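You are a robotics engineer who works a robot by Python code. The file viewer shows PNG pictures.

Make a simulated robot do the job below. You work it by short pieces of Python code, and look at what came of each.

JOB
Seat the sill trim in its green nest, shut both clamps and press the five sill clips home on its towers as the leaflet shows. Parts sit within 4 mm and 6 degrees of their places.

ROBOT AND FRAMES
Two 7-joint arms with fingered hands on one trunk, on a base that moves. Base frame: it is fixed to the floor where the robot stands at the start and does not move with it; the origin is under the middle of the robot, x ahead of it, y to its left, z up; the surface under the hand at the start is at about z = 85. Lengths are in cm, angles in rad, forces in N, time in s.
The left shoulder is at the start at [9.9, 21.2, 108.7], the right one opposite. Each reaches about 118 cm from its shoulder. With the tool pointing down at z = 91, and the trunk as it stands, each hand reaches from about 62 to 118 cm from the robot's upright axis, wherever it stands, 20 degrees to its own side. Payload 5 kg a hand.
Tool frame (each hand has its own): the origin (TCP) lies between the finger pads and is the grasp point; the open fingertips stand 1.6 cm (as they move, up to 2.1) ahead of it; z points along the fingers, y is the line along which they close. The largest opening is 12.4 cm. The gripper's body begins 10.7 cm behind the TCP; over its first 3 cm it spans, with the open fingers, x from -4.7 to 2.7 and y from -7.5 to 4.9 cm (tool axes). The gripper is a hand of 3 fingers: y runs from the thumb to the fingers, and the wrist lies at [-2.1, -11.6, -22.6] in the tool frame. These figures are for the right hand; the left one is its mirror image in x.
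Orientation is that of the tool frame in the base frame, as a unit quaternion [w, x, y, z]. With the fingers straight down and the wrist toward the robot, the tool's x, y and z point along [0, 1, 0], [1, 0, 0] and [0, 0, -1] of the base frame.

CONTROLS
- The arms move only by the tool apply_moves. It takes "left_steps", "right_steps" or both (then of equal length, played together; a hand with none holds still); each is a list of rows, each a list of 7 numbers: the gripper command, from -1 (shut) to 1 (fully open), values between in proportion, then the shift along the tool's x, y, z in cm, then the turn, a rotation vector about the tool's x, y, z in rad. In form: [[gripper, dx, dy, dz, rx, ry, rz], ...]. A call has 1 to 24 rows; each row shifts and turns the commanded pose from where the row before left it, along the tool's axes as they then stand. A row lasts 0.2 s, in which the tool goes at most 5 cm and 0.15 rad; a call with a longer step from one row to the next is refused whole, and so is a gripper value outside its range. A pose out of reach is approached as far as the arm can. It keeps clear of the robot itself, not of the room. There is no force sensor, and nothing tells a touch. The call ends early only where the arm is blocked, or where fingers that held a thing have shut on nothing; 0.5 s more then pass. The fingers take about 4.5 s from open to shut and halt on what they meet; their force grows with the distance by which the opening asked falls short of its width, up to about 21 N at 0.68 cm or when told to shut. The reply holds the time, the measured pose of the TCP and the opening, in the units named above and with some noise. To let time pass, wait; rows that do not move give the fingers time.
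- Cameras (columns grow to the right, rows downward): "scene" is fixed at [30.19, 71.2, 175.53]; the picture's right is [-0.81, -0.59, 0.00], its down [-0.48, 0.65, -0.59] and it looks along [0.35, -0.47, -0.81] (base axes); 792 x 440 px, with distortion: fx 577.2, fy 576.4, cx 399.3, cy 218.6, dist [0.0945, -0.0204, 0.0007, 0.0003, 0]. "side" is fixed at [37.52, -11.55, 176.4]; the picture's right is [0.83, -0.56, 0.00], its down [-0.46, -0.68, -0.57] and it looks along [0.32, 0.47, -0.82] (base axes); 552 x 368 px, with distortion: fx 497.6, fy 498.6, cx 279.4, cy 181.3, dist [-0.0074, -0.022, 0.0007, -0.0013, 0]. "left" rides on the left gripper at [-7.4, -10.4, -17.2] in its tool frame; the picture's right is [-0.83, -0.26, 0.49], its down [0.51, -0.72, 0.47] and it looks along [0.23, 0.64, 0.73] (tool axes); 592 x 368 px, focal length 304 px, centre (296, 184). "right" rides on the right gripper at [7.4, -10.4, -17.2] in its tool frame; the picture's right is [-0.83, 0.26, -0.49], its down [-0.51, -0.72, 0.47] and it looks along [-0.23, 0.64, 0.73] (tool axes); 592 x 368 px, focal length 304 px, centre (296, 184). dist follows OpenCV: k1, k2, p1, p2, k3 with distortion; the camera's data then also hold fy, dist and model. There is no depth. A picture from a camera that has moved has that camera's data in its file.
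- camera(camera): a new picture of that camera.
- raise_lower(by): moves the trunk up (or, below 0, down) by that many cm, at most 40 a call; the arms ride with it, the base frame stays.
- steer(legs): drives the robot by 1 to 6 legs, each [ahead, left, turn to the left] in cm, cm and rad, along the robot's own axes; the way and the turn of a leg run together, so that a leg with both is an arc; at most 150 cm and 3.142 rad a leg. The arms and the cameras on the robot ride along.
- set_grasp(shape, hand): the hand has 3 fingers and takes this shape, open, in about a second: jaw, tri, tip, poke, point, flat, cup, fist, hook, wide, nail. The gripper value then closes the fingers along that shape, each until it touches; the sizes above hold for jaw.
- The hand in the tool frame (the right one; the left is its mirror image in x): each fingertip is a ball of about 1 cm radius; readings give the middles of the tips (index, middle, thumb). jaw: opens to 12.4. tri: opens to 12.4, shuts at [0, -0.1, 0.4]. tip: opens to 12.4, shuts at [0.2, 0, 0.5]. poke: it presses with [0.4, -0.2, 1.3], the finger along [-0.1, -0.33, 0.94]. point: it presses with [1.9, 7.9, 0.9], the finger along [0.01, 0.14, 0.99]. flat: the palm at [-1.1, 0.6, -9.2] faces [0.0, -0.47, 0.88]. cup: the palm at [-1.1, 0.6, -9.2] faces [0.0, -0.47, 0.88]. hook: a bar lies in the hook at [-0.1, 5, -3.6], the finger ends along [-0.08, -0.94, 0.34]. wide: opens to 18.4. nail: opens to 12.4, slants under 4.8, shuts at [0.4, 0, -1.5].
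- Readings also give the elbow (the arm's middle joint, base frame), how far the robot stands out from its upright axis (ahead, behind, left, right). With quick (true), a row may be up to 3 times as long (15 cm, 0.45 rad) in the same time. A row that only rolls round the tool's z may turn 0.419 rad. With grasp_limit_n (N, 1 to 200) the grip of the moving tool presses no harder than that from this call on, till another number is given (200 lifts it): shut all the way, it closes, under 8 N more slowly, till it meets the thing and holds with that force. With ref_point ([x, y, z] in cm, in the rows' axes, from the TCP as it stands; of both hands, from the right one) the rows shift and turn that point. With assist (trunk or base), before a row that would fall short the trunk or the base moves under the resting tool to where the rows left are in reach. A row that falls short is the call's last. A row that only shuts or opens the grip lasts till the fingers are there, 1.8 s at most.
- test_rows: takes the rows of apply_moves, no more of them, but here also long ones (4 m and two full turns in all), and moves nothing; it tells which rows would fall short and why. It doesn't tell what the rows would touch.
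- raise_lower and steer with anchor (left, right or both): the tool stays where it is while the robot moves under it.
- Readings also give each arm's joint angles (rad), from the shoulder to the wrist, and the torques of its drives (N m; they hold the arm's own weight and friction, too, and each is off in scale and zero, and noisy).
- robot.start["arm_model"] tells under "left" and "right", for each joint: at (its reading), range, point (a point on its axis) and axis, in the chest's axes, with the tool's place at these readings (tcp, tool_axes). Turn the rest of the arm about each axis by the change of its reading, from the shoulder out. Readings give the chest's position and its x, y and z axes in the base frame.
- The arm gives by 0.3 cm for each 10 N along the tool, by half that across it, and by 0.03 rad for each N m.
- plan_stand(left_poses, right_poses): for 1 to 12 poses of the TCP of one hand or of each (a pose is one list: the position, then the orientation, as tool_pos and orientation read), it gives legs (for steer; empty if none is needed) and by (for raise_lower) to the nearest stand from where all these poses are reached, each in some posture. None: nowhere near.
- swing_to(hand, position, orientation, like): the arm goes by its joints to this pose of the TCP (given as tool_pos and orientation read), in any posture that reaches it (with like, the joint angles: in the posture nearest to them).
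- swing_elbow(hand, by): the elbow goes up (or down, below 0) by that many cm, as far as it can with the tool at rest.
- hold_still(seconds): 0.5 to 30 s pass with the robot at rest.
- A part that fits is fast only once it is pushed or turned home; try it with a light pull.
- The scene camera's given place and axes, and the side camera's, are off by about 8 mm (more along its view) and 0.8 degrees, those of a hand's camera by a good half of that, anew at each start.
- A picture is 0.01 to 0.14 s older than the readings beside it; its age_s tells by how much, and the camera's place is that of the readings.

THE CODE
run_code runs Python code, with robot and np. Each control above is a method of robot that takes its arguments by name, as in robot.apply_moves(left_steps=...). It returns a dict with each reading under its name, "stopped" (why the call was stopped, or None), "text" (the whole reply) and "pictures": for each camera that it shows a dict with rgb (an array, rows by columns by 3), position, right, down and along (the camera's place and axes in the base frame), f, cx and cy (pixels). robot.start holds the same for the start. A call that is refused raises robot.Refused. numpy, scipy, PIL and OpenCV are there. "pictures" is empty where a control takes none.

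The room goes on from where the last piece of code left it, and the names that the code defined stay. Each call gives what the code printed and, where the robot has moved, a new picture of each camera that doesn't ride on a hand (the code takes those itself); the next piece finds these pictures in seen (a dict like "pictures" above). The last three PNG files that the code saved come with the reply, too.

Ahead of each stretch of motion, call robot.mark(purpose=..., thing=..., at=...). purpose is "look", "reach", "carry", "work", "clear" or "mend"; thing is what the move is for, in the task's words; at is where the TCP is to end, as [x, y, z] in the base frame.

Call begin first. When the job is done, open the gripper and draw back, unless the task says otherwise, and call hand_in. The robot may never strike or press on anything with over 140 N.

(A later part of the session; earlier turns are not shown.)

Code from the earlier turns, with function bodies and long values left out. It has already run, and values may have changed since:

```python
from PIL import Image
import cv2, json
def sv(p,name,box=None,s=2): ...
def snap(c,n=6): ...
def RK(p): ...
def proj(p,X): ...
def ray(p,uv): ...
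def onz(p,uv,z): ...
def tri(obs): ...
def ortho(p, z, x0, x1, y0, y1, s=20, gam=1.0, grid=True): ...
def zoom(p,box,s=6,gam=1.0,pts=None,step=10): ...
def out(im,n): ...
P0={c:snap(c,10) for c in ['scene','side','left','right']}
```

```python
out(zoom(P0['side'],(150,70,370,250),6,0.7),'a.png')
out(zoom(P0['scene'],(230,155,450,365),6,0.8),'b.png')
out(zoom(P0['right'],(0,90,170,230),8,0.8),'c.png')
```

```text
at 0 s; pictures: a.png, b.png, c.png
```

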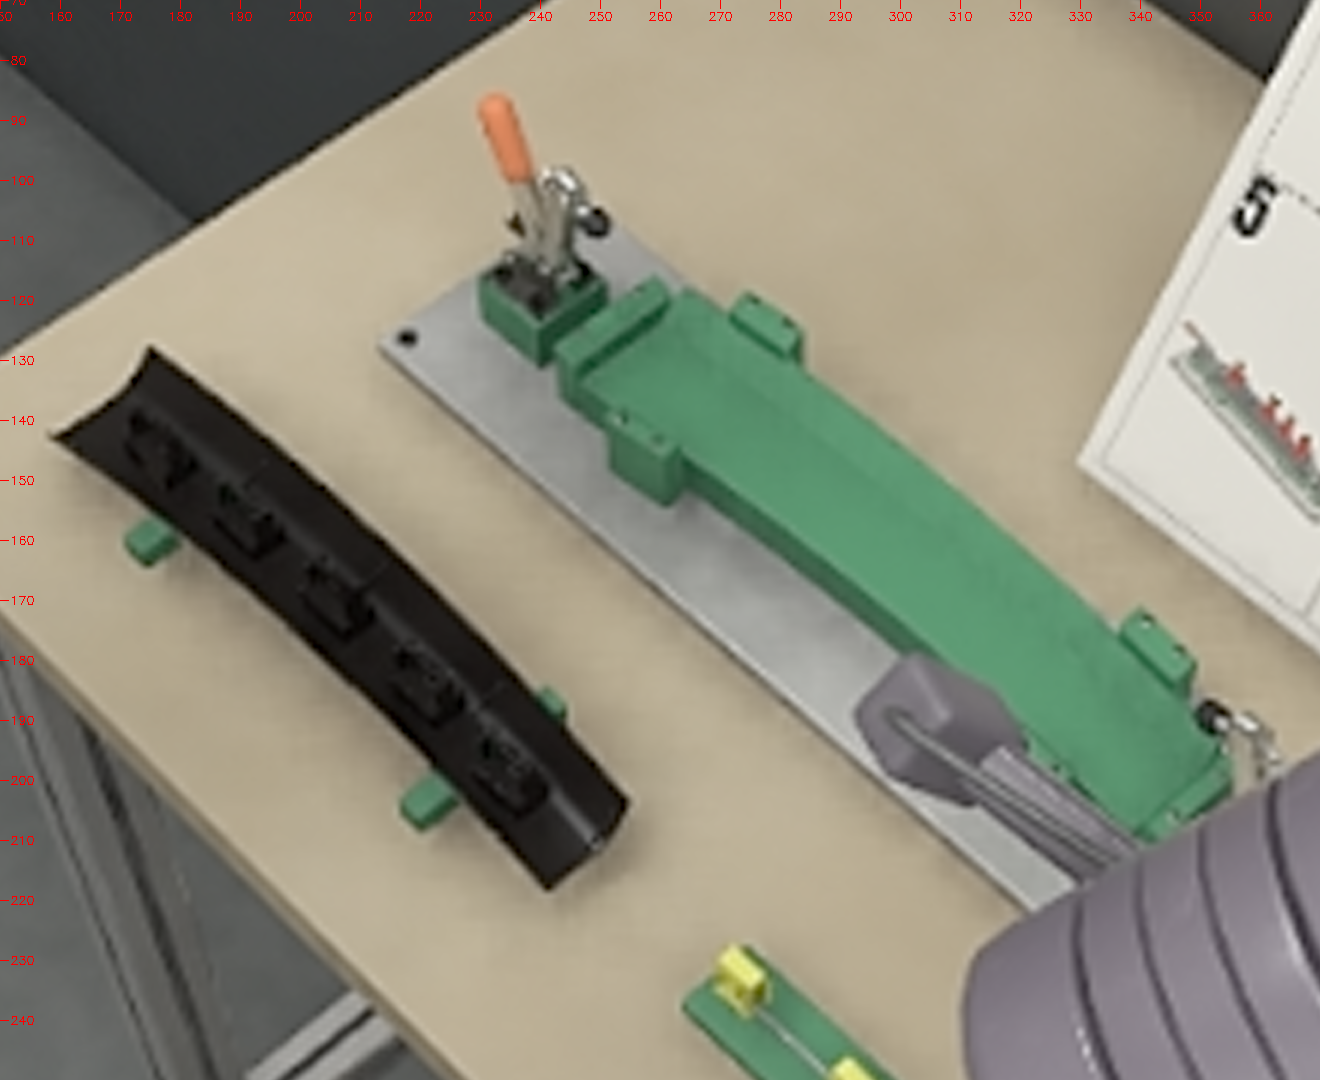

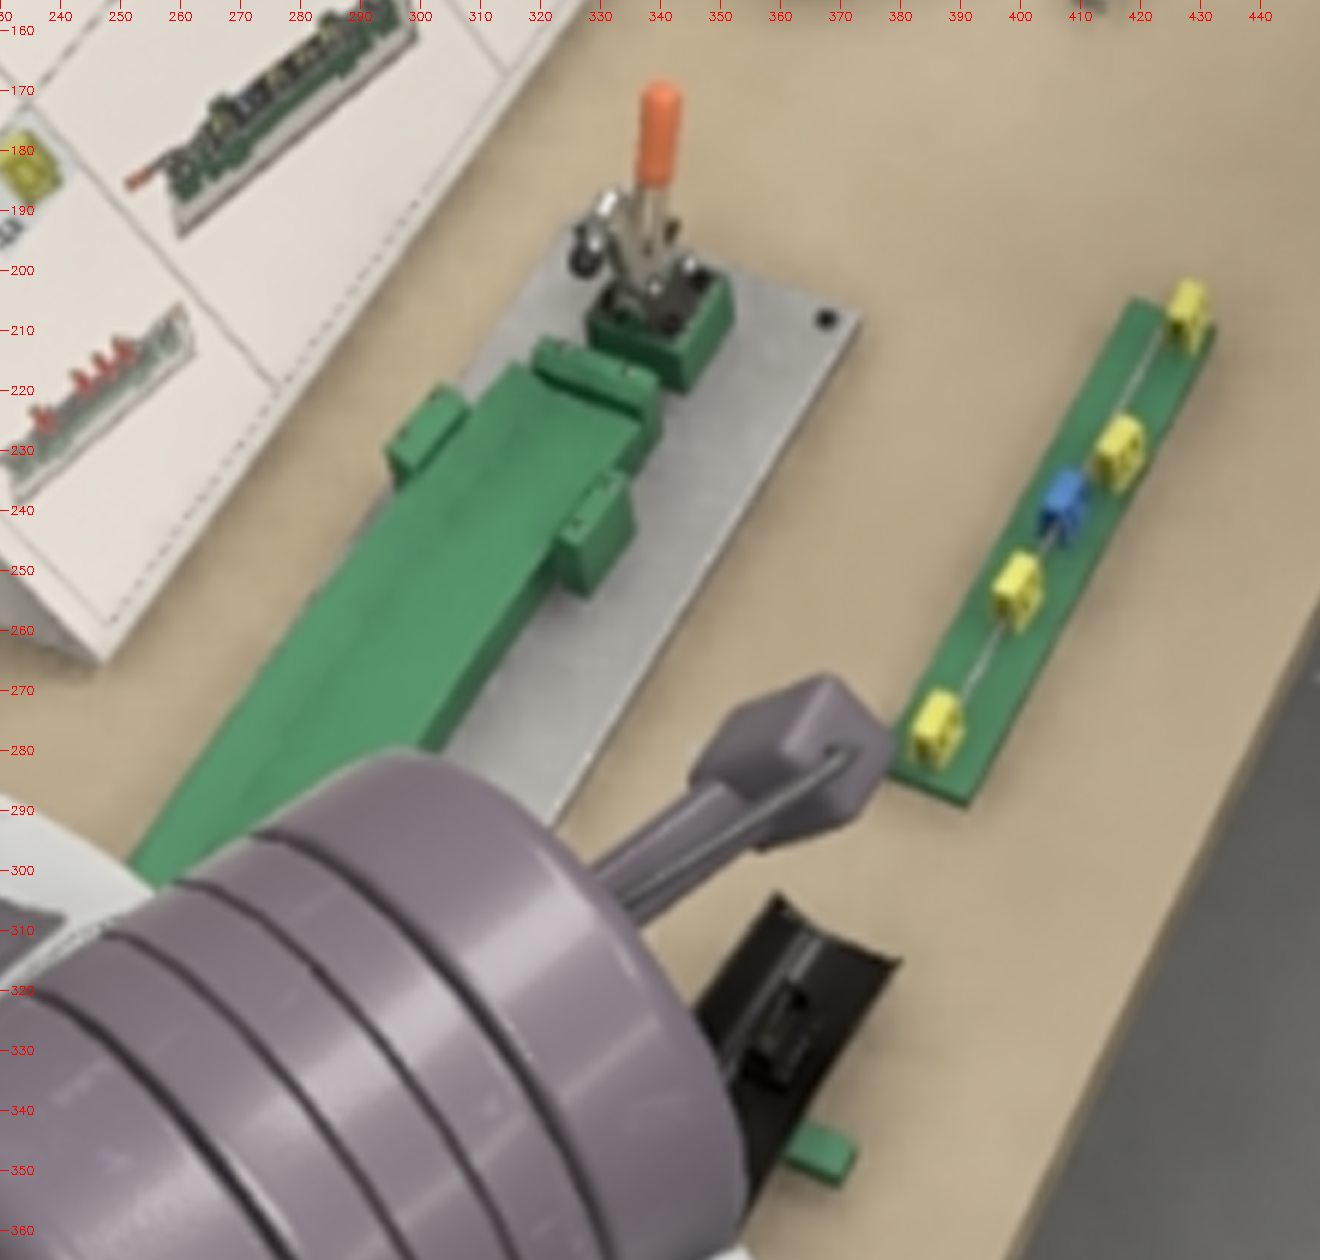

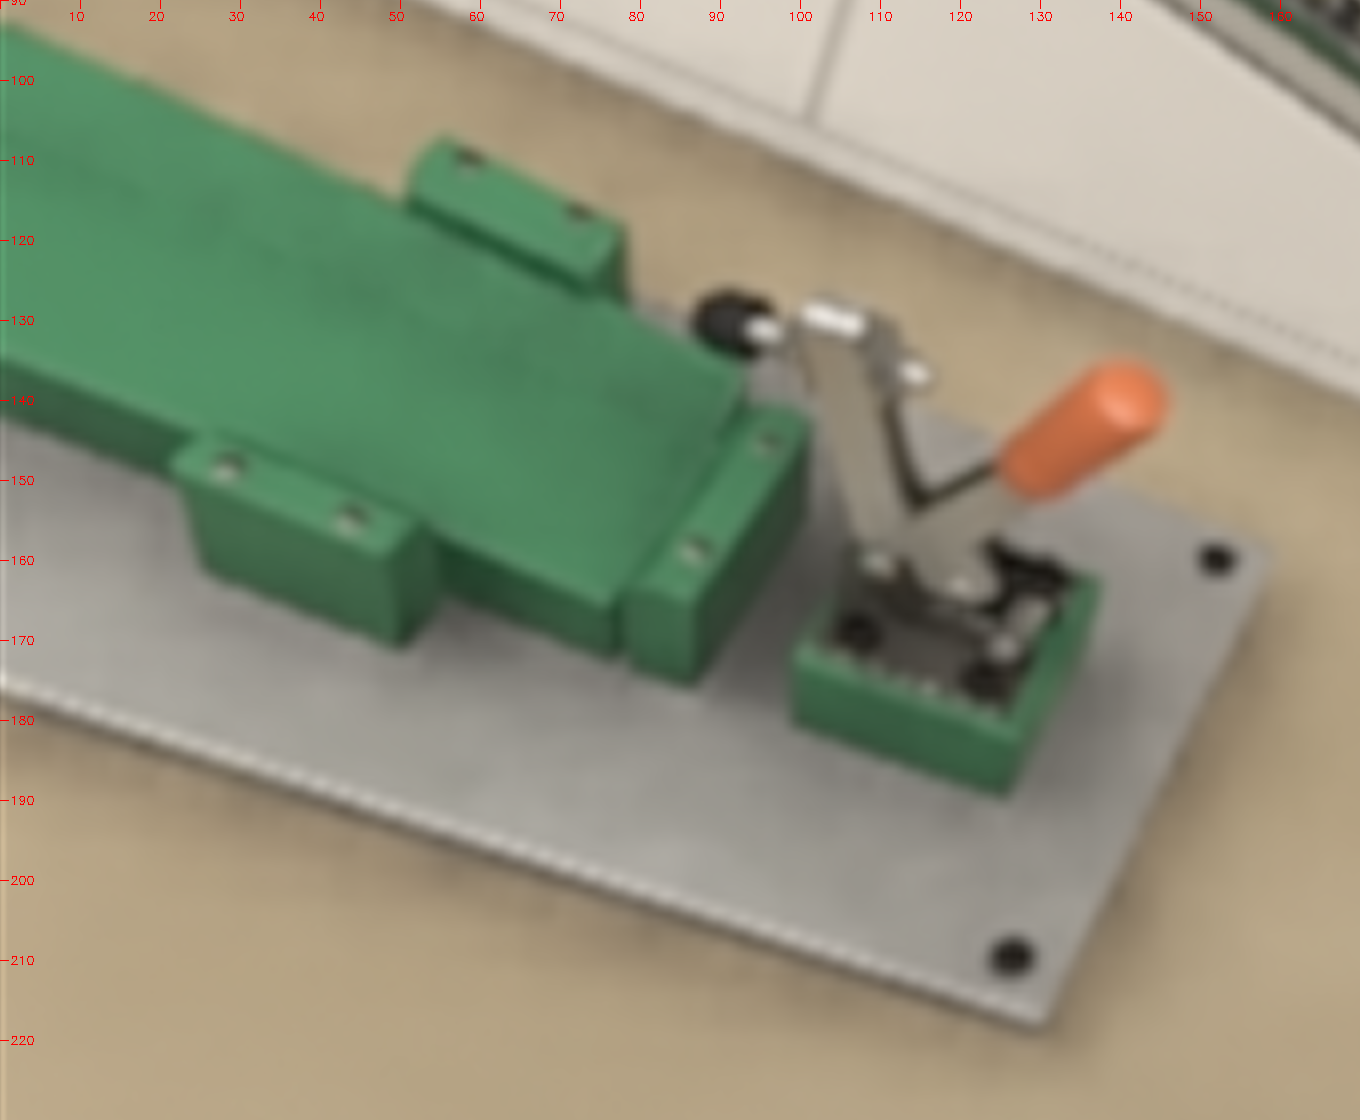

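```python
from scipy.spatial.transform import Rotation as Rot
def q2R(q): return Rot.from_quat([q[1],q[2],q[3],q[0]]).as_matrix()
def R2q(R):
    q=Rot.from_matrix(R).as_quat(); return [q[3],q[0],q[1],q[2]]
S=robot.start
def tips(S,h): return np.array(S[h+'_tool_pos'])+np.array(S[h+'_fingertips'])@q2R(S[h+'_orientation']).T
out(np.hstack([zoom(P0['side'],(100,0,220,80),6,0.7,tips(S,'left')),zoom(P0['scene'],(390,30,510,110),6,0.7,tips(S,'right'))]),'a.png')
out(np.hstack([zoom(P0['left'],(200,120,360,368),4,0.6,tips(S,'left')),zoom(P0['right'],(232,120,392,368),4,0.6,tips(S,'right'))]),'b.png')
a=np.hstack([zoom(P0['scene'],(180,360,230,410),6),zoom(P0['scene'],(110,120,160,170),6),zoom(P0['scene'],(250,0,300,50),6),zoom(P0['scene'],(325,100,375,150),6),zoom(P0['scene'],(0,360,50,410),6)])
b=np.hstack([zoom(P0['side'],(270,15,320,65),6),zoom(P0['side'],(370,5,420,55),6),zoom(P0['side'],(460,245,510,295),6),zoom(P0['side'],(100,120,150,170),6),zoom(P0['side'],(305,275,355,325),6)])
out(np.vstack([a,b]),'c.png')
```

```text
at 0 s; pictures: a.png, b.png, c.png
```

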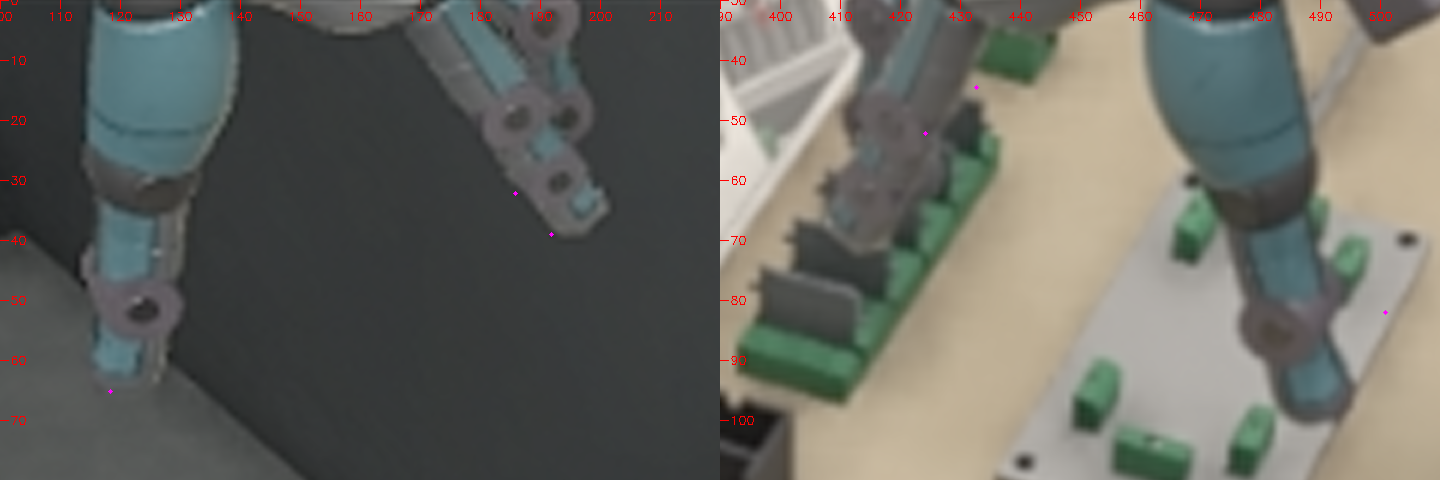

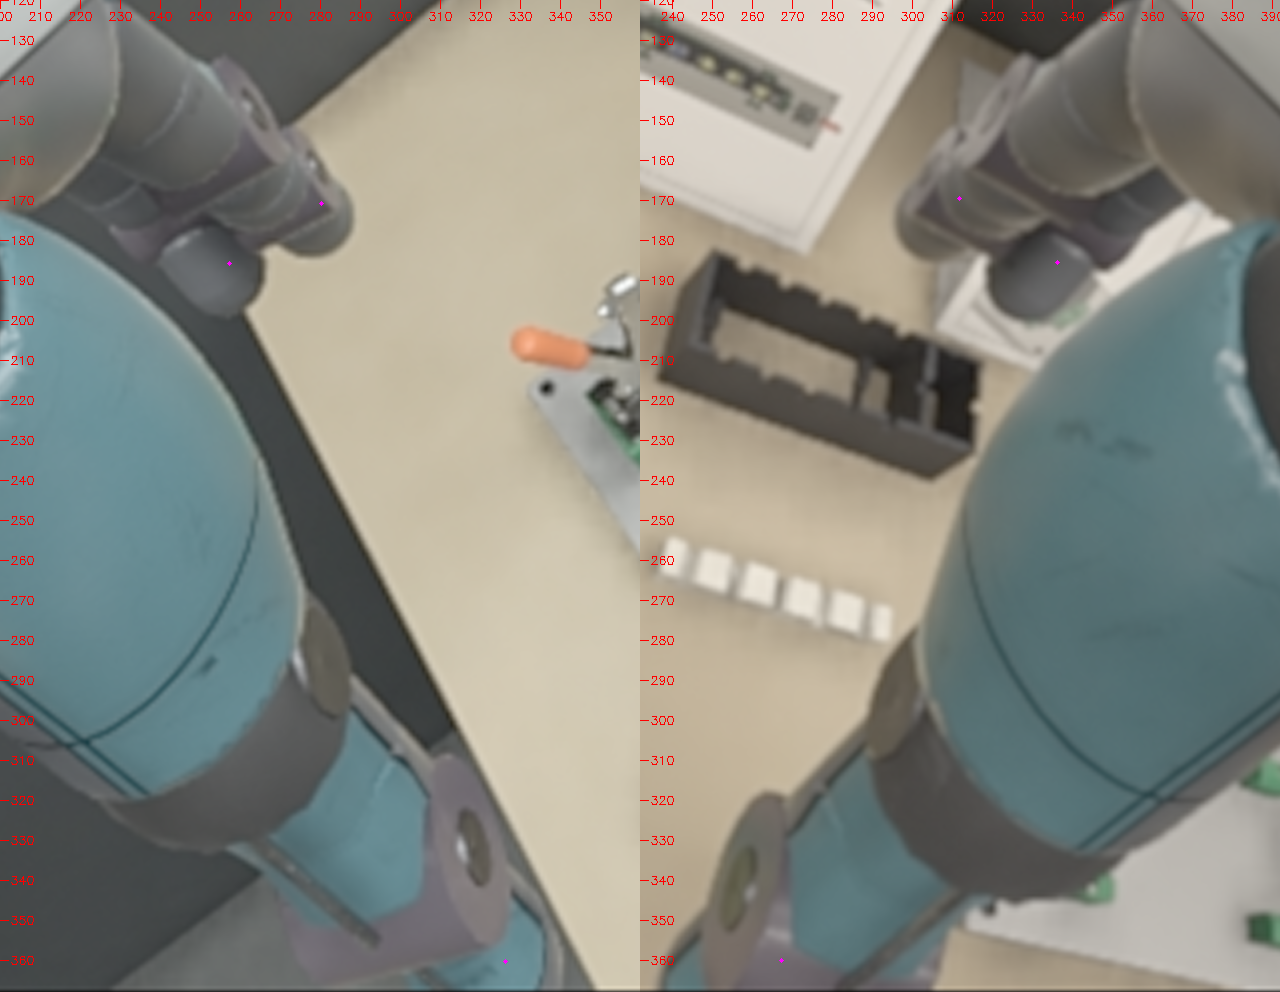

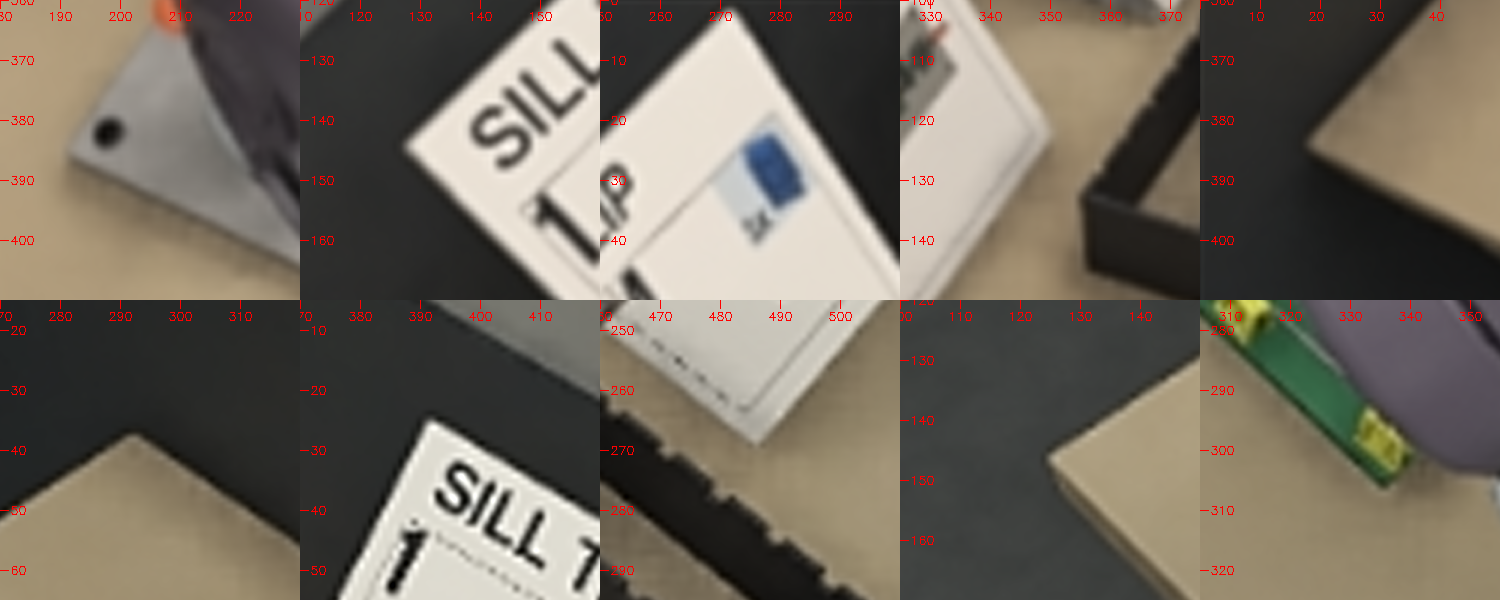

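```python
from scipy.optimize import least_squares
def Z(x0,y0,s,d): return {k:np.array([x0+v[0]/s,y0+v[1]/s]+[v[2] if len(v)>2 else 0.35]) for k,v in d.items()}
V=[]
oL=Z(320,0,5,dict(bFL=(83,1084),bNL=(226,1282),eLf=(250,980),eLn=(303,1042),nLl=(445,993),nLr=(489,956),fLl=(298,847),fLr=(338,812),fRl=(820,449),fRr=(864,417),nRl=(987,563),nRr=(1039,526),eRf=(1033,380),eRn=(1107,411),lBL=(482,625,.7),tFL=(1285,899,.7),hL=(62,1028,.7),hR=(1285,60,.7),pL=(228,942,.7),pR=(1095,262,.7)))
oL.update(Z(355,185,6,dict(TFL=(55,817,.6),TNL=(200,1036,.6),TFR=(1098,90,.6),TNR=(1281,242,.6))))
oS=Z(150,70,6,dict(bNL=(407,338),nLl=(624,419),nLr=(659,440),fLl=(751,298),fLr=(785,323),fRl=(1146,622),fRr=(1183,659),TFL=(151,345,.6),TNL=(50,436,.6),TFR=(631,801,.6),TNR=(548,891,.6),hL=(495,108,.7),pL=(594,221,.7),pR=(1212,715,.7),lBL=(1078,463,.7),tNL=(683,1003,.7),tFL=(745,943,1)))
oS.update(Z(0,0,1,dict(dFL=(292.3,37,.7),lTL=(391.5,24.8,.7),lBR=(486,269,.7),tNR=(336.3,305.8,1))))
oC=Z(230,155,6,dict(bNR=(826,319),eRf=(563,347),eRn=(627,371),nRr=(606,483),nRl=(578,523),fRr=(432,397),fRl=(404,437),TFR=(778,891,.6),TNR=(904,959,.6),hR=(662,100,.7),pR=(585,260,.7),lBL=(104,665,.7),tNL=(968,800,.7),tFR=(1135,297,.7),tNR=(1218,325,1)))
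oC.update(Z(0,0,1,dict(bFL=(198,382.1),lTL=(127.2,144.3,.7),lTR=(271.5,0.3,1),lBR=(350.3,122.3,.7),dFL=(17.5,384.3,.7))))
oR=Z(0,90,8,dict(bFR=(1217,559),bNR=(1012,957),eRf=(767,441),eRn=(695,549),nRl=(229,465),nRr=(351,517),fRl=(470,157),fRr=(579,211),hR=(1125,400,.7),pR=(730,322,.7)))
oR.update(Z(0,0,1,dict(lBL=(18,74.5,.7),lBR=(273.75,183.75,.7),lTR=(361.5,32.5,.7),tFR=(139.75,283.4,.7),tNR=(129,308,1))))
V=[('left',P0['left'],oL),('side',P0['side'],oS),('scene',P0['scene'],oC),('right',P0['right'],oR)]
tl,tr=tips(S,'left'),tips(S,'right')
KN=[('side',P0['side'],tl[2],(121.3,60),2.5),('side',P0['side'],tl[0],(196,34.5),2.5),('scene',P0['scene'],tr[2],(488.5,94),2.5),('scene',P0['scene'],tr[0],(414,65.5),2.5),
    ('left',P0['left'],tl[0],(277,172.5),2.5),('left',P0['left'],tl[1],(255,187.5),2.5),('right',P0['right'],tr[0],(307.5,174),2.5),('right',P0['right'],tr[1],(330,189),2.5)]
CAMS=['scene','side','left','right']
E={c:np.zeros(6) for c in CAMS}
def corr(c,p,e=None):
    e=E[c] if e is None else e
    R,_,_=RK(p); q=dict(p)
    q['position']=np.array(p['position'])+R.T@e[3:]
    R2=Rot.from_rotvec(e[:3]).as_matrix().T@R
    q['right'],q['down'],q['along']=R2
    return q
PT={}
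LEVEL=[['bFL','bNL','bFR','bNR'],['nLl','nLr','nRl','nRr'],['fLl','fLr','fRl','fRr'],['eLf','eLn','eRf','eRn'],['tFL','tNL','tFR','tNR'],['hL','hR'],['pL','pR']]
EXTRA=[]
def BA(verbose=True):
    names=sorted({k for _,_,o in V for k in o})
    for n in names:
        if n not in PT:
            ob=[(corr(c,p),o[n][:2]) for c,p,o in V if n in o]
            PT[n]=tri(ob)[0] if len(ob)>1 else onz(ob[0][0],ob[0][1],87)
    ix={n:i for i,n in enumerate(names)}
    nv=len(V)
    x0=np.r_[np.concatenate([E[c] for c in CAMS]),np.zeros(6*nv),np.concatenate([PT[n] for n in names])]
    X00=x0[24+6*nv:].copy()
    def f(x,rep=False):
        e={c:x[6*i:6*i+6] for i,c in enumerate(CAMS)}; dv=x[24:24+6*nv].reshape(nv,6); X=x[24+6*nv:].reshape(-1,3); r=[]
        for j,(c,p,o) in enumerate(V):
            q=corr(c,p,e[c]+dv[j]); ks=list(o); O=np.array([o[k] for k in ks])
            d=proj(q,X[[ix[k] for k in ks]])-O[:,:2]
            if rep: print(j,c,'rms %.2f'%np.sqrt((d**2).mean()),[(k,np.round(dd,1).tolist()) for k,dd in zip(ks,d) if abs(dd).max()>1.0])
            r.append((d/O[:,2:]).ravel())
            sg=(0.0008,0.03) if c in('left','right') else (1e-5,1e-3)
            r.append(dv[j,:3]/sg[0]); r.append(dv[j,3:]/sg[1])
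        for c,p,Xk,uv,sg in KN:
            d=proj(corr(c,p,e[c]),Xk)[0]-uv; r.append(d/sg)
            if rep: print('kn',c,np.round(d,1),end='; ')
        for c in CAMS:
            k=1 if c in('scene','side') else .55
            r.append(e[c][:3]/(0.009*k)); r.append(e[c][3:]/(np.array([.55,.55,.9])*k))
        for g in LEVEL:
            z=np.array([X[ix[k],2] for k in g if k in ix]); r.append((z-z.mean())/0.04)
        for fn in EXTRA: r.append(np.atleast_1d(fn(lambda n:X[ix[n]])))
        r.append((X.ravel()-X00)/50)
        return np.concatenate(r)
    s=least_squares(f,x0,loss='soft_l1',f_scale=2,x_scale='jac')
    for i,c in enumerate(CAMS): E[c]=s.x[6*i:6*i+6]
    X=s.x[24+6*nv:].reshape(-1,3)
    for n in names: PT[n]=X[ix[n]]
    sd=np.sqrt(np.diag(np.linalg.inv(s.jac.T@s.jac)))
    global DV; DV=s.x[24:24+6*nv].reshape(nv,6)
    if verbose:
        f(s.x,True); print()
        for i,c in enumerate(CAMS): print(c,np.round(np.degrees(E[c][:3]),2),np.round(E[c][3:],2),'sd',np.round(np.degrees(sd[6*i:6*i+3]),2),np.round(sd[6*i+3:6*i+6],2))
        for n in names: print(n,np.round(PT[n],2),np.round(sd[24+6*nv:].reshape(-1,3)[ix[n]],2))
BA()
```

```text
0 left rms 0.17 []
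1 side rms 0.26 [('fRr', [-0.3, -1.2])]
2 scene rms 0.22 []
3 right rms 0.20 []
kn side [-0.9 -0.5]; kn side [-1.1 -1.2]; kn scene [ 0.2 -1.2]; kn scene [-0.3 -0.6]; kn left [0.9 0.1]; kn left [ 0.2 -0.3]; kn right [-0.3 -1.3]; kn right [1.8 0.1]; 
scene [0.58 0.5  1.25] [ 0.21 -0.47 -2.36] sd [0.24 0.25 0.2 ] [0.43 0.44 0.43]
side [-0.48 -0.12 -0.34] [-0.43 -0.18  1.08] sd [0.24 0.25 0.19] [0.43 0.42 0.44]
left [ 0.14  0.31 -0.25] [ 0.1  -0.08 -0.47] sd [0.22 0.24 0.16] [0.17 0.15 0.27]
right [ 0.09  0.24 -0.45] [ 0.29 -0.24  0.27] sd [0.23 0.25 0.2 ] [0.17 0.16 0.3 ]
TFL [58.57 64.05 87.93] [0.26 0.3  0.59]
TFR [63.11 36.71 87.86] [0.25 0.15 0.47]
TNL [53.65 63.16 86.74] [0.24 0.28 0.59]
TNR [59.19 35.9  86.62] [0.23 0.15 0.48]
bFL [76.53 61.98 86.23] [0.35 0.26 0.48]
bFR [84.31 19.74 86.22] [0.38 0.17 0.48]
bNL [67.54 60.36 86.22] [0.29 0.24 0.48]
bNR [75.32 18.08 86.22] [0.32 0.17 0.48]
dFL [100.52  77.74  85.04] [0.63 0.42 0.66]
eLf [74.91 54.93 89.46] [0.33 0.2  0.45]
eLn [71.99 54.43 89.46] [0.31 0.2  0.45]
eRf [79.96 25.73 89.46] [0.33 0.14 0.45]
eRn [77.64 25.29 89.45] [0.32 0.14 0.44]
fLl [77.84 51.46 90.44] [0.34 0.18 0.44]
fLr [78.25 49.79 90.44] [0.34 0.17 0.44]
fRl [81.22 31.62 90.43] [0.34 0.14 0.44]
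fRr [81.45 29.97 90.39] [0.34 0.14 0.44]
hL [72.11 59.88 96.54] [0.32 0.24 0.4 ]
hR [79.54 20.06 96.54] [0.33 0.16 0.4 ]
lBL [85.97 41.37 85.59] [0.41 0.17 0.52]
lBR [93.54  0.28 85.59] [0.52 0.31 0.61]
lTL [100.63  44.13 111.54] [0.48 0.2  0.35]
lTR [108.37   2.82 111.52] [0.64 0.29 0.38]
nLl [71.18 50.03 89.41] [0.29 0.17 0.44]
nLr [71.62 48.38 89.42] [0.29 0.16 0.44]
nRl [75.18 30.67 89.42] [0.31 0.14 0.44]
nRr [75.38 29.01 89.42] [0.31 0.14 0.44]
pL [73.15 54.71 94.58] [0.32 0.21 0.41]
pR [78.57 25.43 94.58] [0.32 0.14 0.41]
tFL [63.98 30.84 85.81] [0.27 0.16 0.49]
tFR [67.61 11.22 85.81] [0.28 0.21 0.49]
tNL [60.98 30.13 85.8 ] [0.25 0.17 0.49]
tNR [64.6  10.67 85.81] [0.27 0.22 0.49]
at 0 s; pictures: none, as the robot has not moved
```

```python
def setF():
    global FO,FR,FTH
    FO=np.mean([PT[k] for k in ['bFL','bFR','bNL','bNR']],0); FO[2]=0
    l=(PT['bFL']+PT['bNL']-PT['bFR']-PT['bNR']); FTH=np.arctan2(-l[0],l[1]); FR=Rot.from_euler('z',FTH).as_matrix()
setF(); print(FO,np.degrees(FTH))
toF=lambda X:(np.array(X)-FO)@FR
frF=lambda X:np.array(X,float)@FR.T+FO
for n in PT: print(n,np.round(toF(PT[n]),2))
C0={c:corr(c,P0[c]) for c in CAMS}
def u(x0,y0,s,X,Y): return np.array([x0+X/s,y0+Y/s])
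for nm,ob in dict(bedFR=[('left',u(320,0,5,970,391)),('scene',u(230,155,6,515,362)),('right',u(0,90,8,745,368))],
  bedNR=[('left',u(320,0,5,1103,470)),('scene',u(230,155,6,640,428)),('right',u(0,90,8,612,608))],
  bedFL=[('left',u(320,0,5,247,930)),('side',u(150,70,6,685,288))],
  bedNL=[('left',u(320,0,5,357,1053)),('side',u(150,70,6,578,378))]).items():
    X,r=tri([(C0[c],uv) for c,uv in ob]); print(nm,np.round(toF(X),2),r)
def plane(p,O,ex,ey,xr,yr,s=30,gam=1,st=1):
    W=int(abs(xr[1]-xr[0])*s);H=int(abs(yr[1]-yr[0])*s)
    sx=np.sign(xr[1]-xr[0]);sy=np.sign(yr[1]-yr[0])
    xx,yy=np.meshgrid(xr[0]+sx*np.arange(W)/s,yr[0]+sy*np.arange(H)/s)
    X=np.array(O)+xx.reshape(-1,1)*ex+yy.reshape(-1,1)*ey
    uv=proj(p,X).astype(np.float32)
    src=p.get('f32',p['rgb'].astype(np.float32))
    im=cv2.remap(src,uv[:,0].reshape(H,W),uv[:,1].reshape(H,W),cv2.INTER_CUBIC)
    im=(255*(np.clip(im,0,255)/255)**gam).astype(np.uint8).copy()
    xs=np.arange(np.ceil(min(xr)/st)*st,max(xr)+1e-6,st); ys=np.arange(np.ceil(min(yr)/st)*st,max(yr)+1e-6,st)
    for x in xs:
        c=int(round(abs(x-xr[0])*s)); cv2.putText(im,'%g'%x,(c-8,14),0,0.4,(255,0,0),1)
        for y in ys: cv2.circle(im,(c,int(round(abs(y-yr[0])*s))),1,(255,0,255),-1)
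    for y in ys: cv2.putText(im,'%g'%y,(2,int(abs(y-yr[0])*s)+4),0,0.4,(255,0,0),1)
    return im
EZ=np.array([0,0,1.])
def topF(p,z,lr,ar,s=30,gam=1,st=1): return plane(p,FO+z*EZ,FR[:,1],FR[:,0],lr,ar,s,gam,st)
def frontF(p,a,lr,zr,s=30,gam=1,st=1): return plane(p,FO+a*FR[:,0],FR[:,1],EZ,lr,zr,s,gam,st)
out(np.vstack([topF(C0[c],87.5,(29,-3),(-11,-20),44,.45) for c in ['left','side','scene']]),'a.png')
out(np.vstack([topF(C0[c],89.4,(17,-17),(5,-5),40,.8) for c in ['left','side','right']]),'b.png')
out(np.vstack([np.hstack([frontF(C0[c],0,(-12,-24),(99,85),40,.8) for c in ['left','right','scene']]),np.hstack([frontF(C0[c],0,(24,12),(99,85),40,.8) for c in ['left','side','scene']])]),'c.png')
```

```text
[75.9233924  40.03658872  0.        ] 10.430090446117125
TFL [-12.72  26.76  87.93]
TFR [-13.2   -0.95  87.86]
TNL [-17.72  26.77  86.74]
TNR [-17.2   -1.04  86.62]
bFL [ 4.57 21.47 86.23]
bFR [  4.57 -21.48  86.22]
bNL [-4.57 21.5  86.22]
bNR [ -4.57 -21.49  86.22]
dFL [31.01 32.62 85.04]
eLf [ 1.7  14.83 89.46]
eLn [-1.26 14.87 89.46]
eRf [  1.38 -14.81  89.46]
eRn [ -0.98 -14.81  89.45]
fLl [ 3.95 10.89 90.44]
fLr [ 4.05  9.17 90.44]
fRl [ 3.68 -9.24 90.43]
fRr [  3.61 -10.9   90.39]
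hL [-0.15 20.21 96.54]
hR [-6.000e-02 -2.031e+01  9.654e+01]
lBL [10.12 -0.5  85.59]
lBR [ 10.12 -42.29  85.59]
lTL [ 25.04  -0.45 111.54]
lTR [ 25.17 -42.48 111.52]
nLl [-2.85 10.69 89.41]
nLr [-2.72  8.99 89.42]
nRl [-2.43 -9.07 89.42]
nRr [ -2.53 -10.75  89.42]
pL [-7.000e-02  1.493e+01  9.458e+01]
pR [-4.000e-02 -1.484e+01  9.458e+01]
tFL [-13.41  -6.88  85.81]
tFR [-13.4  -26.84  85.81]
tNL [-16.5   -7.04  85.8 ]
tNR [-16.46 -26.83  85.81]
bedFR [  2.63 -13.84  89.25] [array([0.2, 0. ]), array([-0.4, -0.3]), array([-0.3,  0.4])]
bedNR [ -1.77 -13.94  88.09] [array([0.2, 0.8]), array([-0.1, -0.5]), array([ 0. , -0.4])]
bedFL [ 3.22 13.8  89.4 ] [array([0.4, 0.4]), array([ 0.2, -0.4])]
bedNL [-2.32 13.8  88.64] [array([0.3, 0.3]), array([ 0.2, -0.2])]
at 0 s; pictures: a.png, b.png, c.png
```

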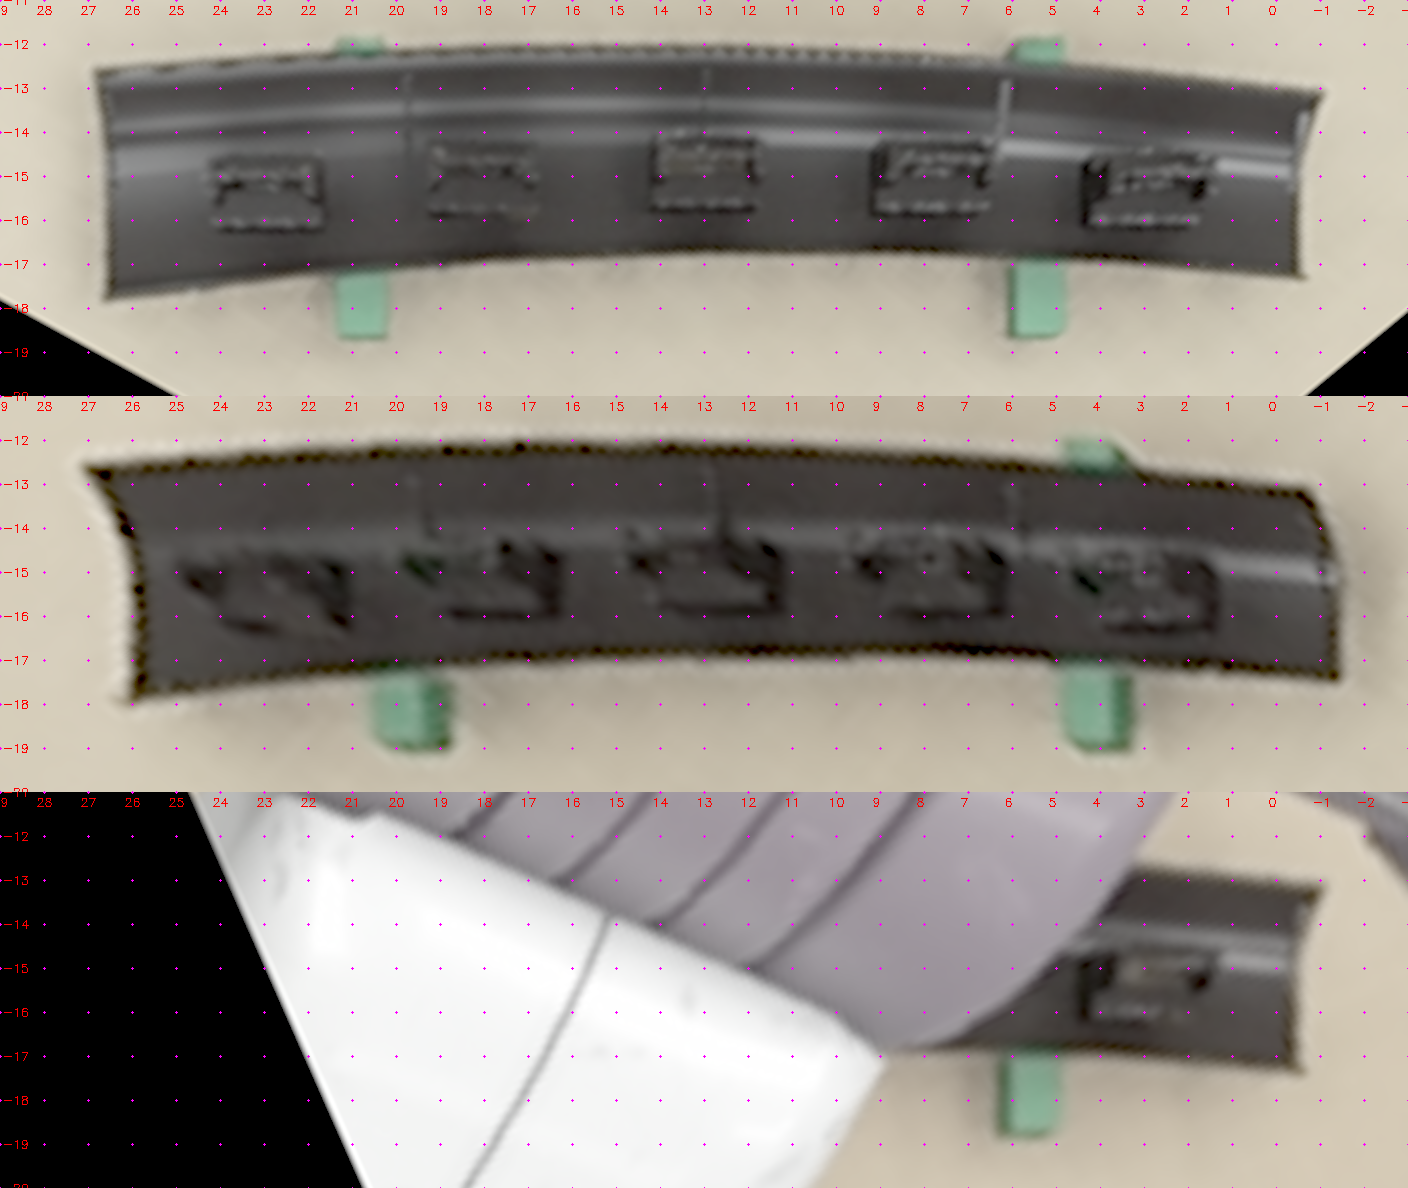

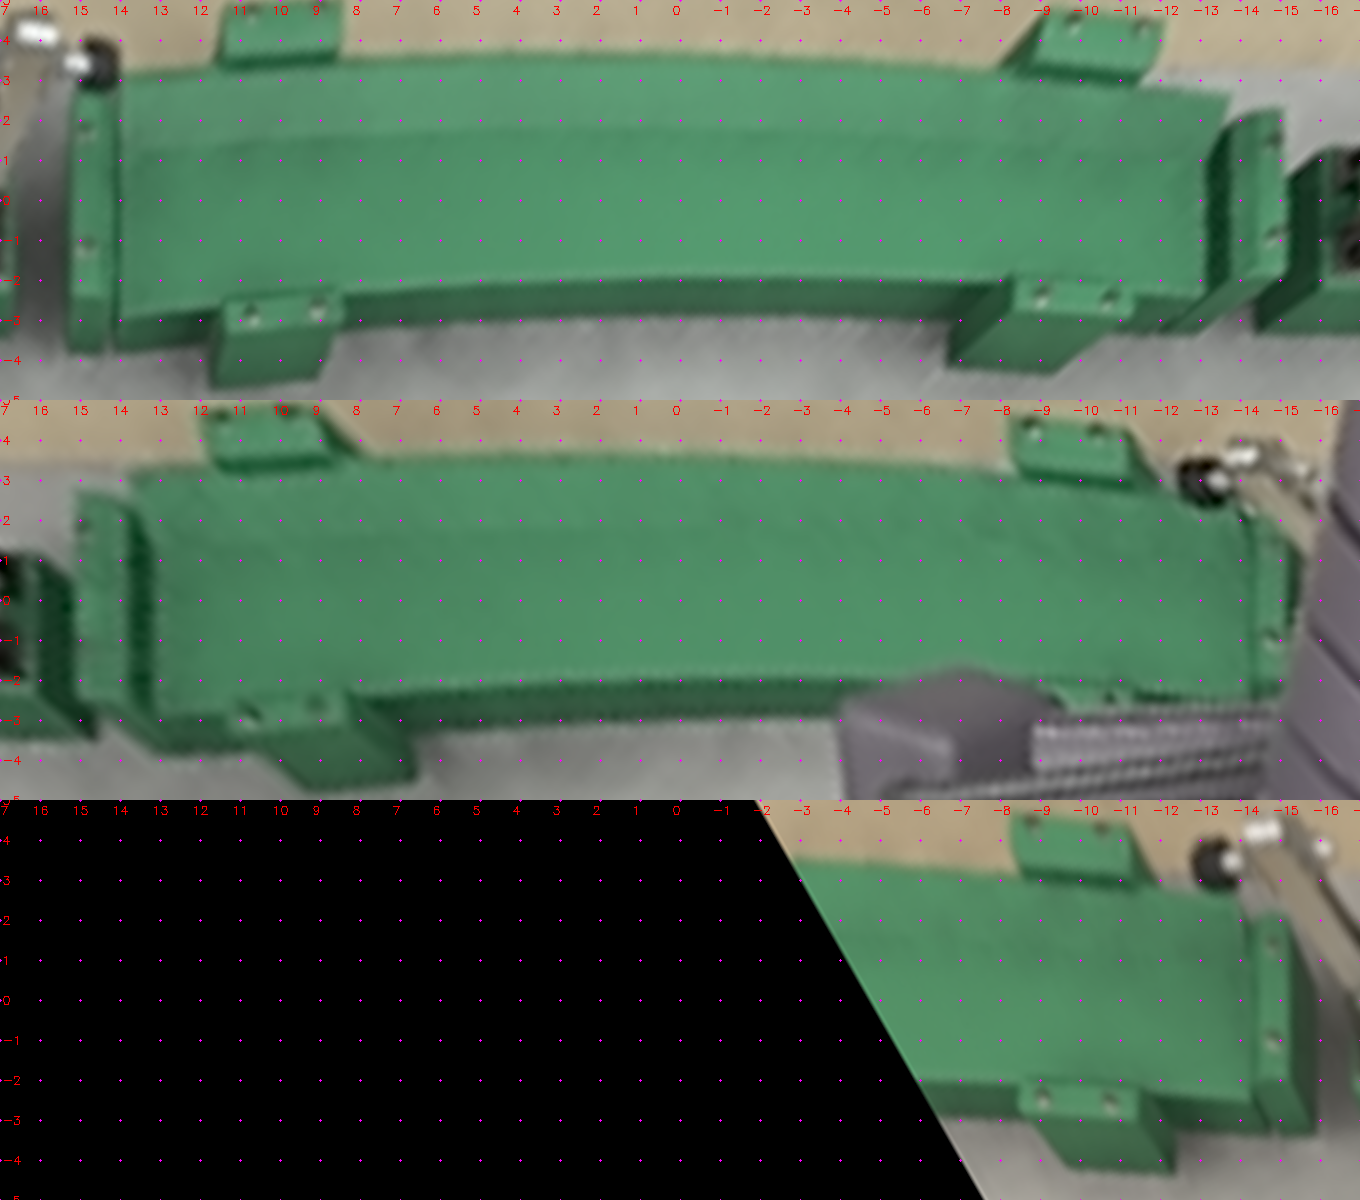

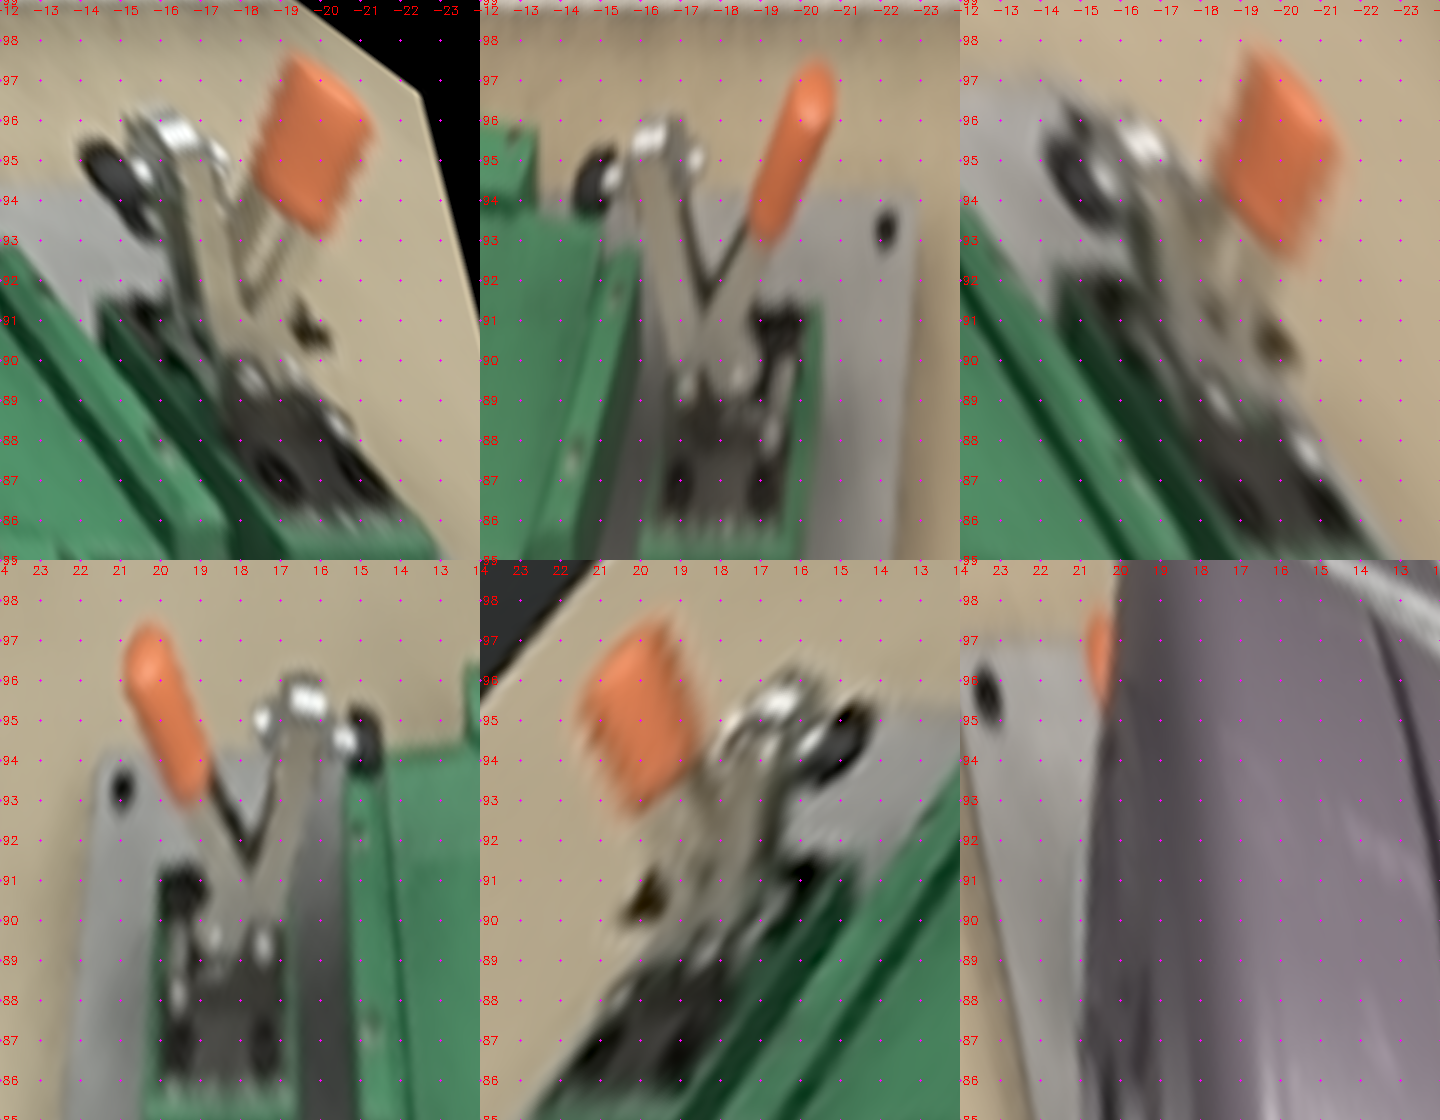

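```python
from scipy.spatial.transform import Slerp
from scipy.interpolate import PchipInterpolator
Rdown=np.array([[0,1,0],[1,0,0],[0,0,-1.]]).T
# nominal camera mounts in the tool frame
MT={}
for h in ['left','right']:
    p=S['pictures'].get(h) or P0[h]
    R=q2R(S[h+'_orientation']); MT[h]=(R.T@(p['position']-np.array(S[h+'_tool_pos'])),RK(p)[0]@R); print(h,np.round(MT[h][0],2),np.round(MT[h][1],4))
a=np.array([np.r_[q['position'],q['along']] for q in [robot.camera(camera='left')['pictures']['left'] for _ in range(8)]]); print(a.std(0))
CMD={h:[np.array(S[h+'_tool_pos'],float),q2R(S[h+'_orientation']),1.0] for h in ['left','right']}
def ori(yaw=0,tilt=0,roll=0):
    # yaw about up from the fixture's axes; tilt lifts the fingers' side; roll about tool y (deg)
    return Rot.from_euler('z',FTH+np.radians(yaw)).as_matrix()@Rdown@Rot.from_euler('x',-np.radians(tilt)).as_matrix()@Rot.from_euler('y',np.radians(roll)).as_matrix()
G=lambda w:float(np.clip(w/6.2-1,-1,1))
def path(h,wps,n=None,v=3.0,w=0.10,ease=True):
    p0,R0,g0=CMD[h]; ps=[p0];Rs=[R0];gs=[g0]
    for p,R,g in wps: ps.append(np.array(p,float)); Rs.append(Rs[-1] if R is None else R); gs.append(gs[-1] if g is None else g)
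    d=[max(np.linalg.norm(ps[i+1]-ps[i])/v,Rot.from_matrix(Rs[i].T@Rs[i+1]).magnitude()/w,1e-3) for i in range(len(wps))]
    t=np.r_[0,np.cumsum(d)]
    if n is None: n=int(min(24,max(1,np.ceil(t[-1]*(1.3 if ease else 1)))))
    s=np.arange(1,n+1)/n
    if ease: s=0.4*s+0.6*(3*s**2-2*s**3)
    s=np.clip(s*t[-1],0,t[-1])
    Pp=PchipInterpolator(t,np.array(ps))(s); RR=Slerp(t,Rot.from_matrix(np.array(Rs)))(s).as_matrix()
    gg=[gs[min(len(gs)-1,max(1,int(np.searchsorted(t,x-1e-9))))] for x in s]
    return list(zip(Pp,RR,gg))
def rows(h,poses):
    p,R,_=CMD[h]; o=[]
    for p2,R2,g in poses:
        o.append([float(g)]+[float(x) for x in R.T@(p2-p)]+[float(x) for x in Rot.from_matrix(R.T@R2).as_rotvec()]); p,R=p2,R2
    return o
LOG=[]
def rep(r,hs):
    global LAST; LAST=r; LOG.append((r,{h:list(CMD[h]) for h in CMD}))
    print('t',r['time_s'],'stopped',r['stopped'])
    for h in hs:
        p=np.array(r[h+'_tool_pos']);R=q2R(r[h+'_orientation'])
        print(h,'F',np.round(toF(p),2),'err(F)',np.round((p-CMD[h][0])@FR,2),'rot',np.round(Rot.from_matrix(CMD[h][1].T@R).as_rotvec(),3),'gap',r[h+'_finger_gap'],'tips',r[h+'_fingertips'])
        print('  q',r[h+'_joint angles'],'tq',r[h+'_joint torques'])
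def run(show=True,**kw):
    pl={h:kw.pop(h) for h in ['left','right'] if h in kw}
    r=robot.apply_moves(**{h+'_steps':rows(h,pl[h]) for h in pl},**kw)
    for h in pl: CMD[h]=list(pl[h][-1])
    rep(r,list(pl) if show else [])
    if r['stopped']: print(r['text'])
    return r
def test(**pl): print(robot.test_rows(**{h+'_steps':rows(h,pl[h]) for h in pl})['text'])
Rt=ori(0,13)
test(left=path('left',[(frF([-15.2,13.1,97]),Rt,G(7)),(frF([-14.7,13.1,88.2]),Rt,None),(frF([-14.7,13.1,95]),Rt,None),(frF([0.7,0.2,95]),Rt,None),(frF([0.7,0.2,89.7]),Rt,None)]))
```

```text
left [ -7.29 -10.46 -17.17] [[-0.8309 -0.2631  0.4903]
 [ 0.5069 -0.7213  0.4719]
 [ 0.2296  0.6407  0.7327]]
right [  7.33 -10.46 -17.02] [[-0.8297  0.2617 -0.4931]
 [-0.5075 -0.7215  0.471 ]
 [-0.2325  0.641   0.7315]]
[7.10542736e-15 7.10542736e-15 0.00000000e+00 0.00000000e+00
 0.00000000e+00 0.00000000e+00]
every row is in reach
left fingertips at the last pose, as now bent (base frame): [[83.4, 40.7, 90.9], [83.0, 43.2, 90.8], [69.5, 39.1, 87.9]]
at 0 s; pictures: scene, side
```

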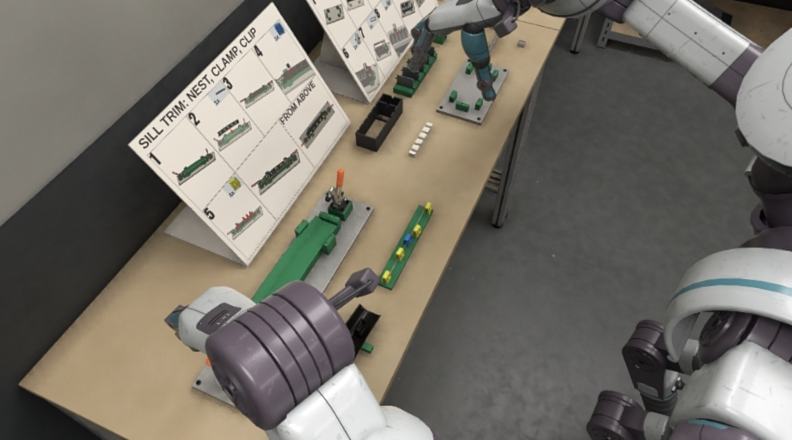

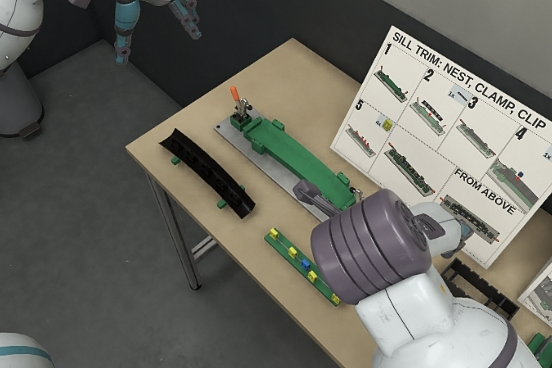

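```python
robot.mark(purpose='reach',thing='sill trim',at=frF([-14.7,13.1,88.2]).round(1).tolist())
r=run(left=path('left',[(frF([-15.0,13.1,96]),Rt,G(7))],v=2.5))
P1={c:snap(c,8) for c in CAMS}; S1=r
def camtool(h,p):
    R=RK(p)[0].T@MT[h][1]; return np.array(p['position'])-R@MT[h][0],R
print(toF(camtool('left',P1['left'])[0]),toF(camtool('right',P1['right'])[0]),toF(S['right_tool_pos']),toF(r['right_tool_pos']),r['chest position'],r['left_elbow'])
out(zoom(corr('left',P1['left']),(0,0,592,368),2.5,0.6,np.vstack([tips(r,'left'),list(PT.values())]),20),'a.png')
```

```text
t 2.8 stopped None
left F [-15.15  13.23  95.8 ] err(F) [-0.15  0.13 -0.2 ] rot [ 0.001 -0.005  0.   ] gap 7.02 tips [[-0.76, 4.33, 0.56], [1.5, 4.48, 0.47], [-0.02, -4.56, 0.47]]
  q [0.583, 1.044, 0.585, 2.32, 0.949, -1.567, 0.518] tq [18.74, 36.5, 17.15, 4.12, -0.79, 1.47, -0.01]
[-15.01801697  13.2387478   95.85306027] [-15.4290098  -34.51547968 113.27944795] [-15.43641471 -34.51231015 113.28      ] [-15.4283903  -34.52395527 113.28      ] [8.24, 0.12, 109.84] [11.74, 63.63, 85.8]
at 3 s; pictures: scene, side, a.png
```

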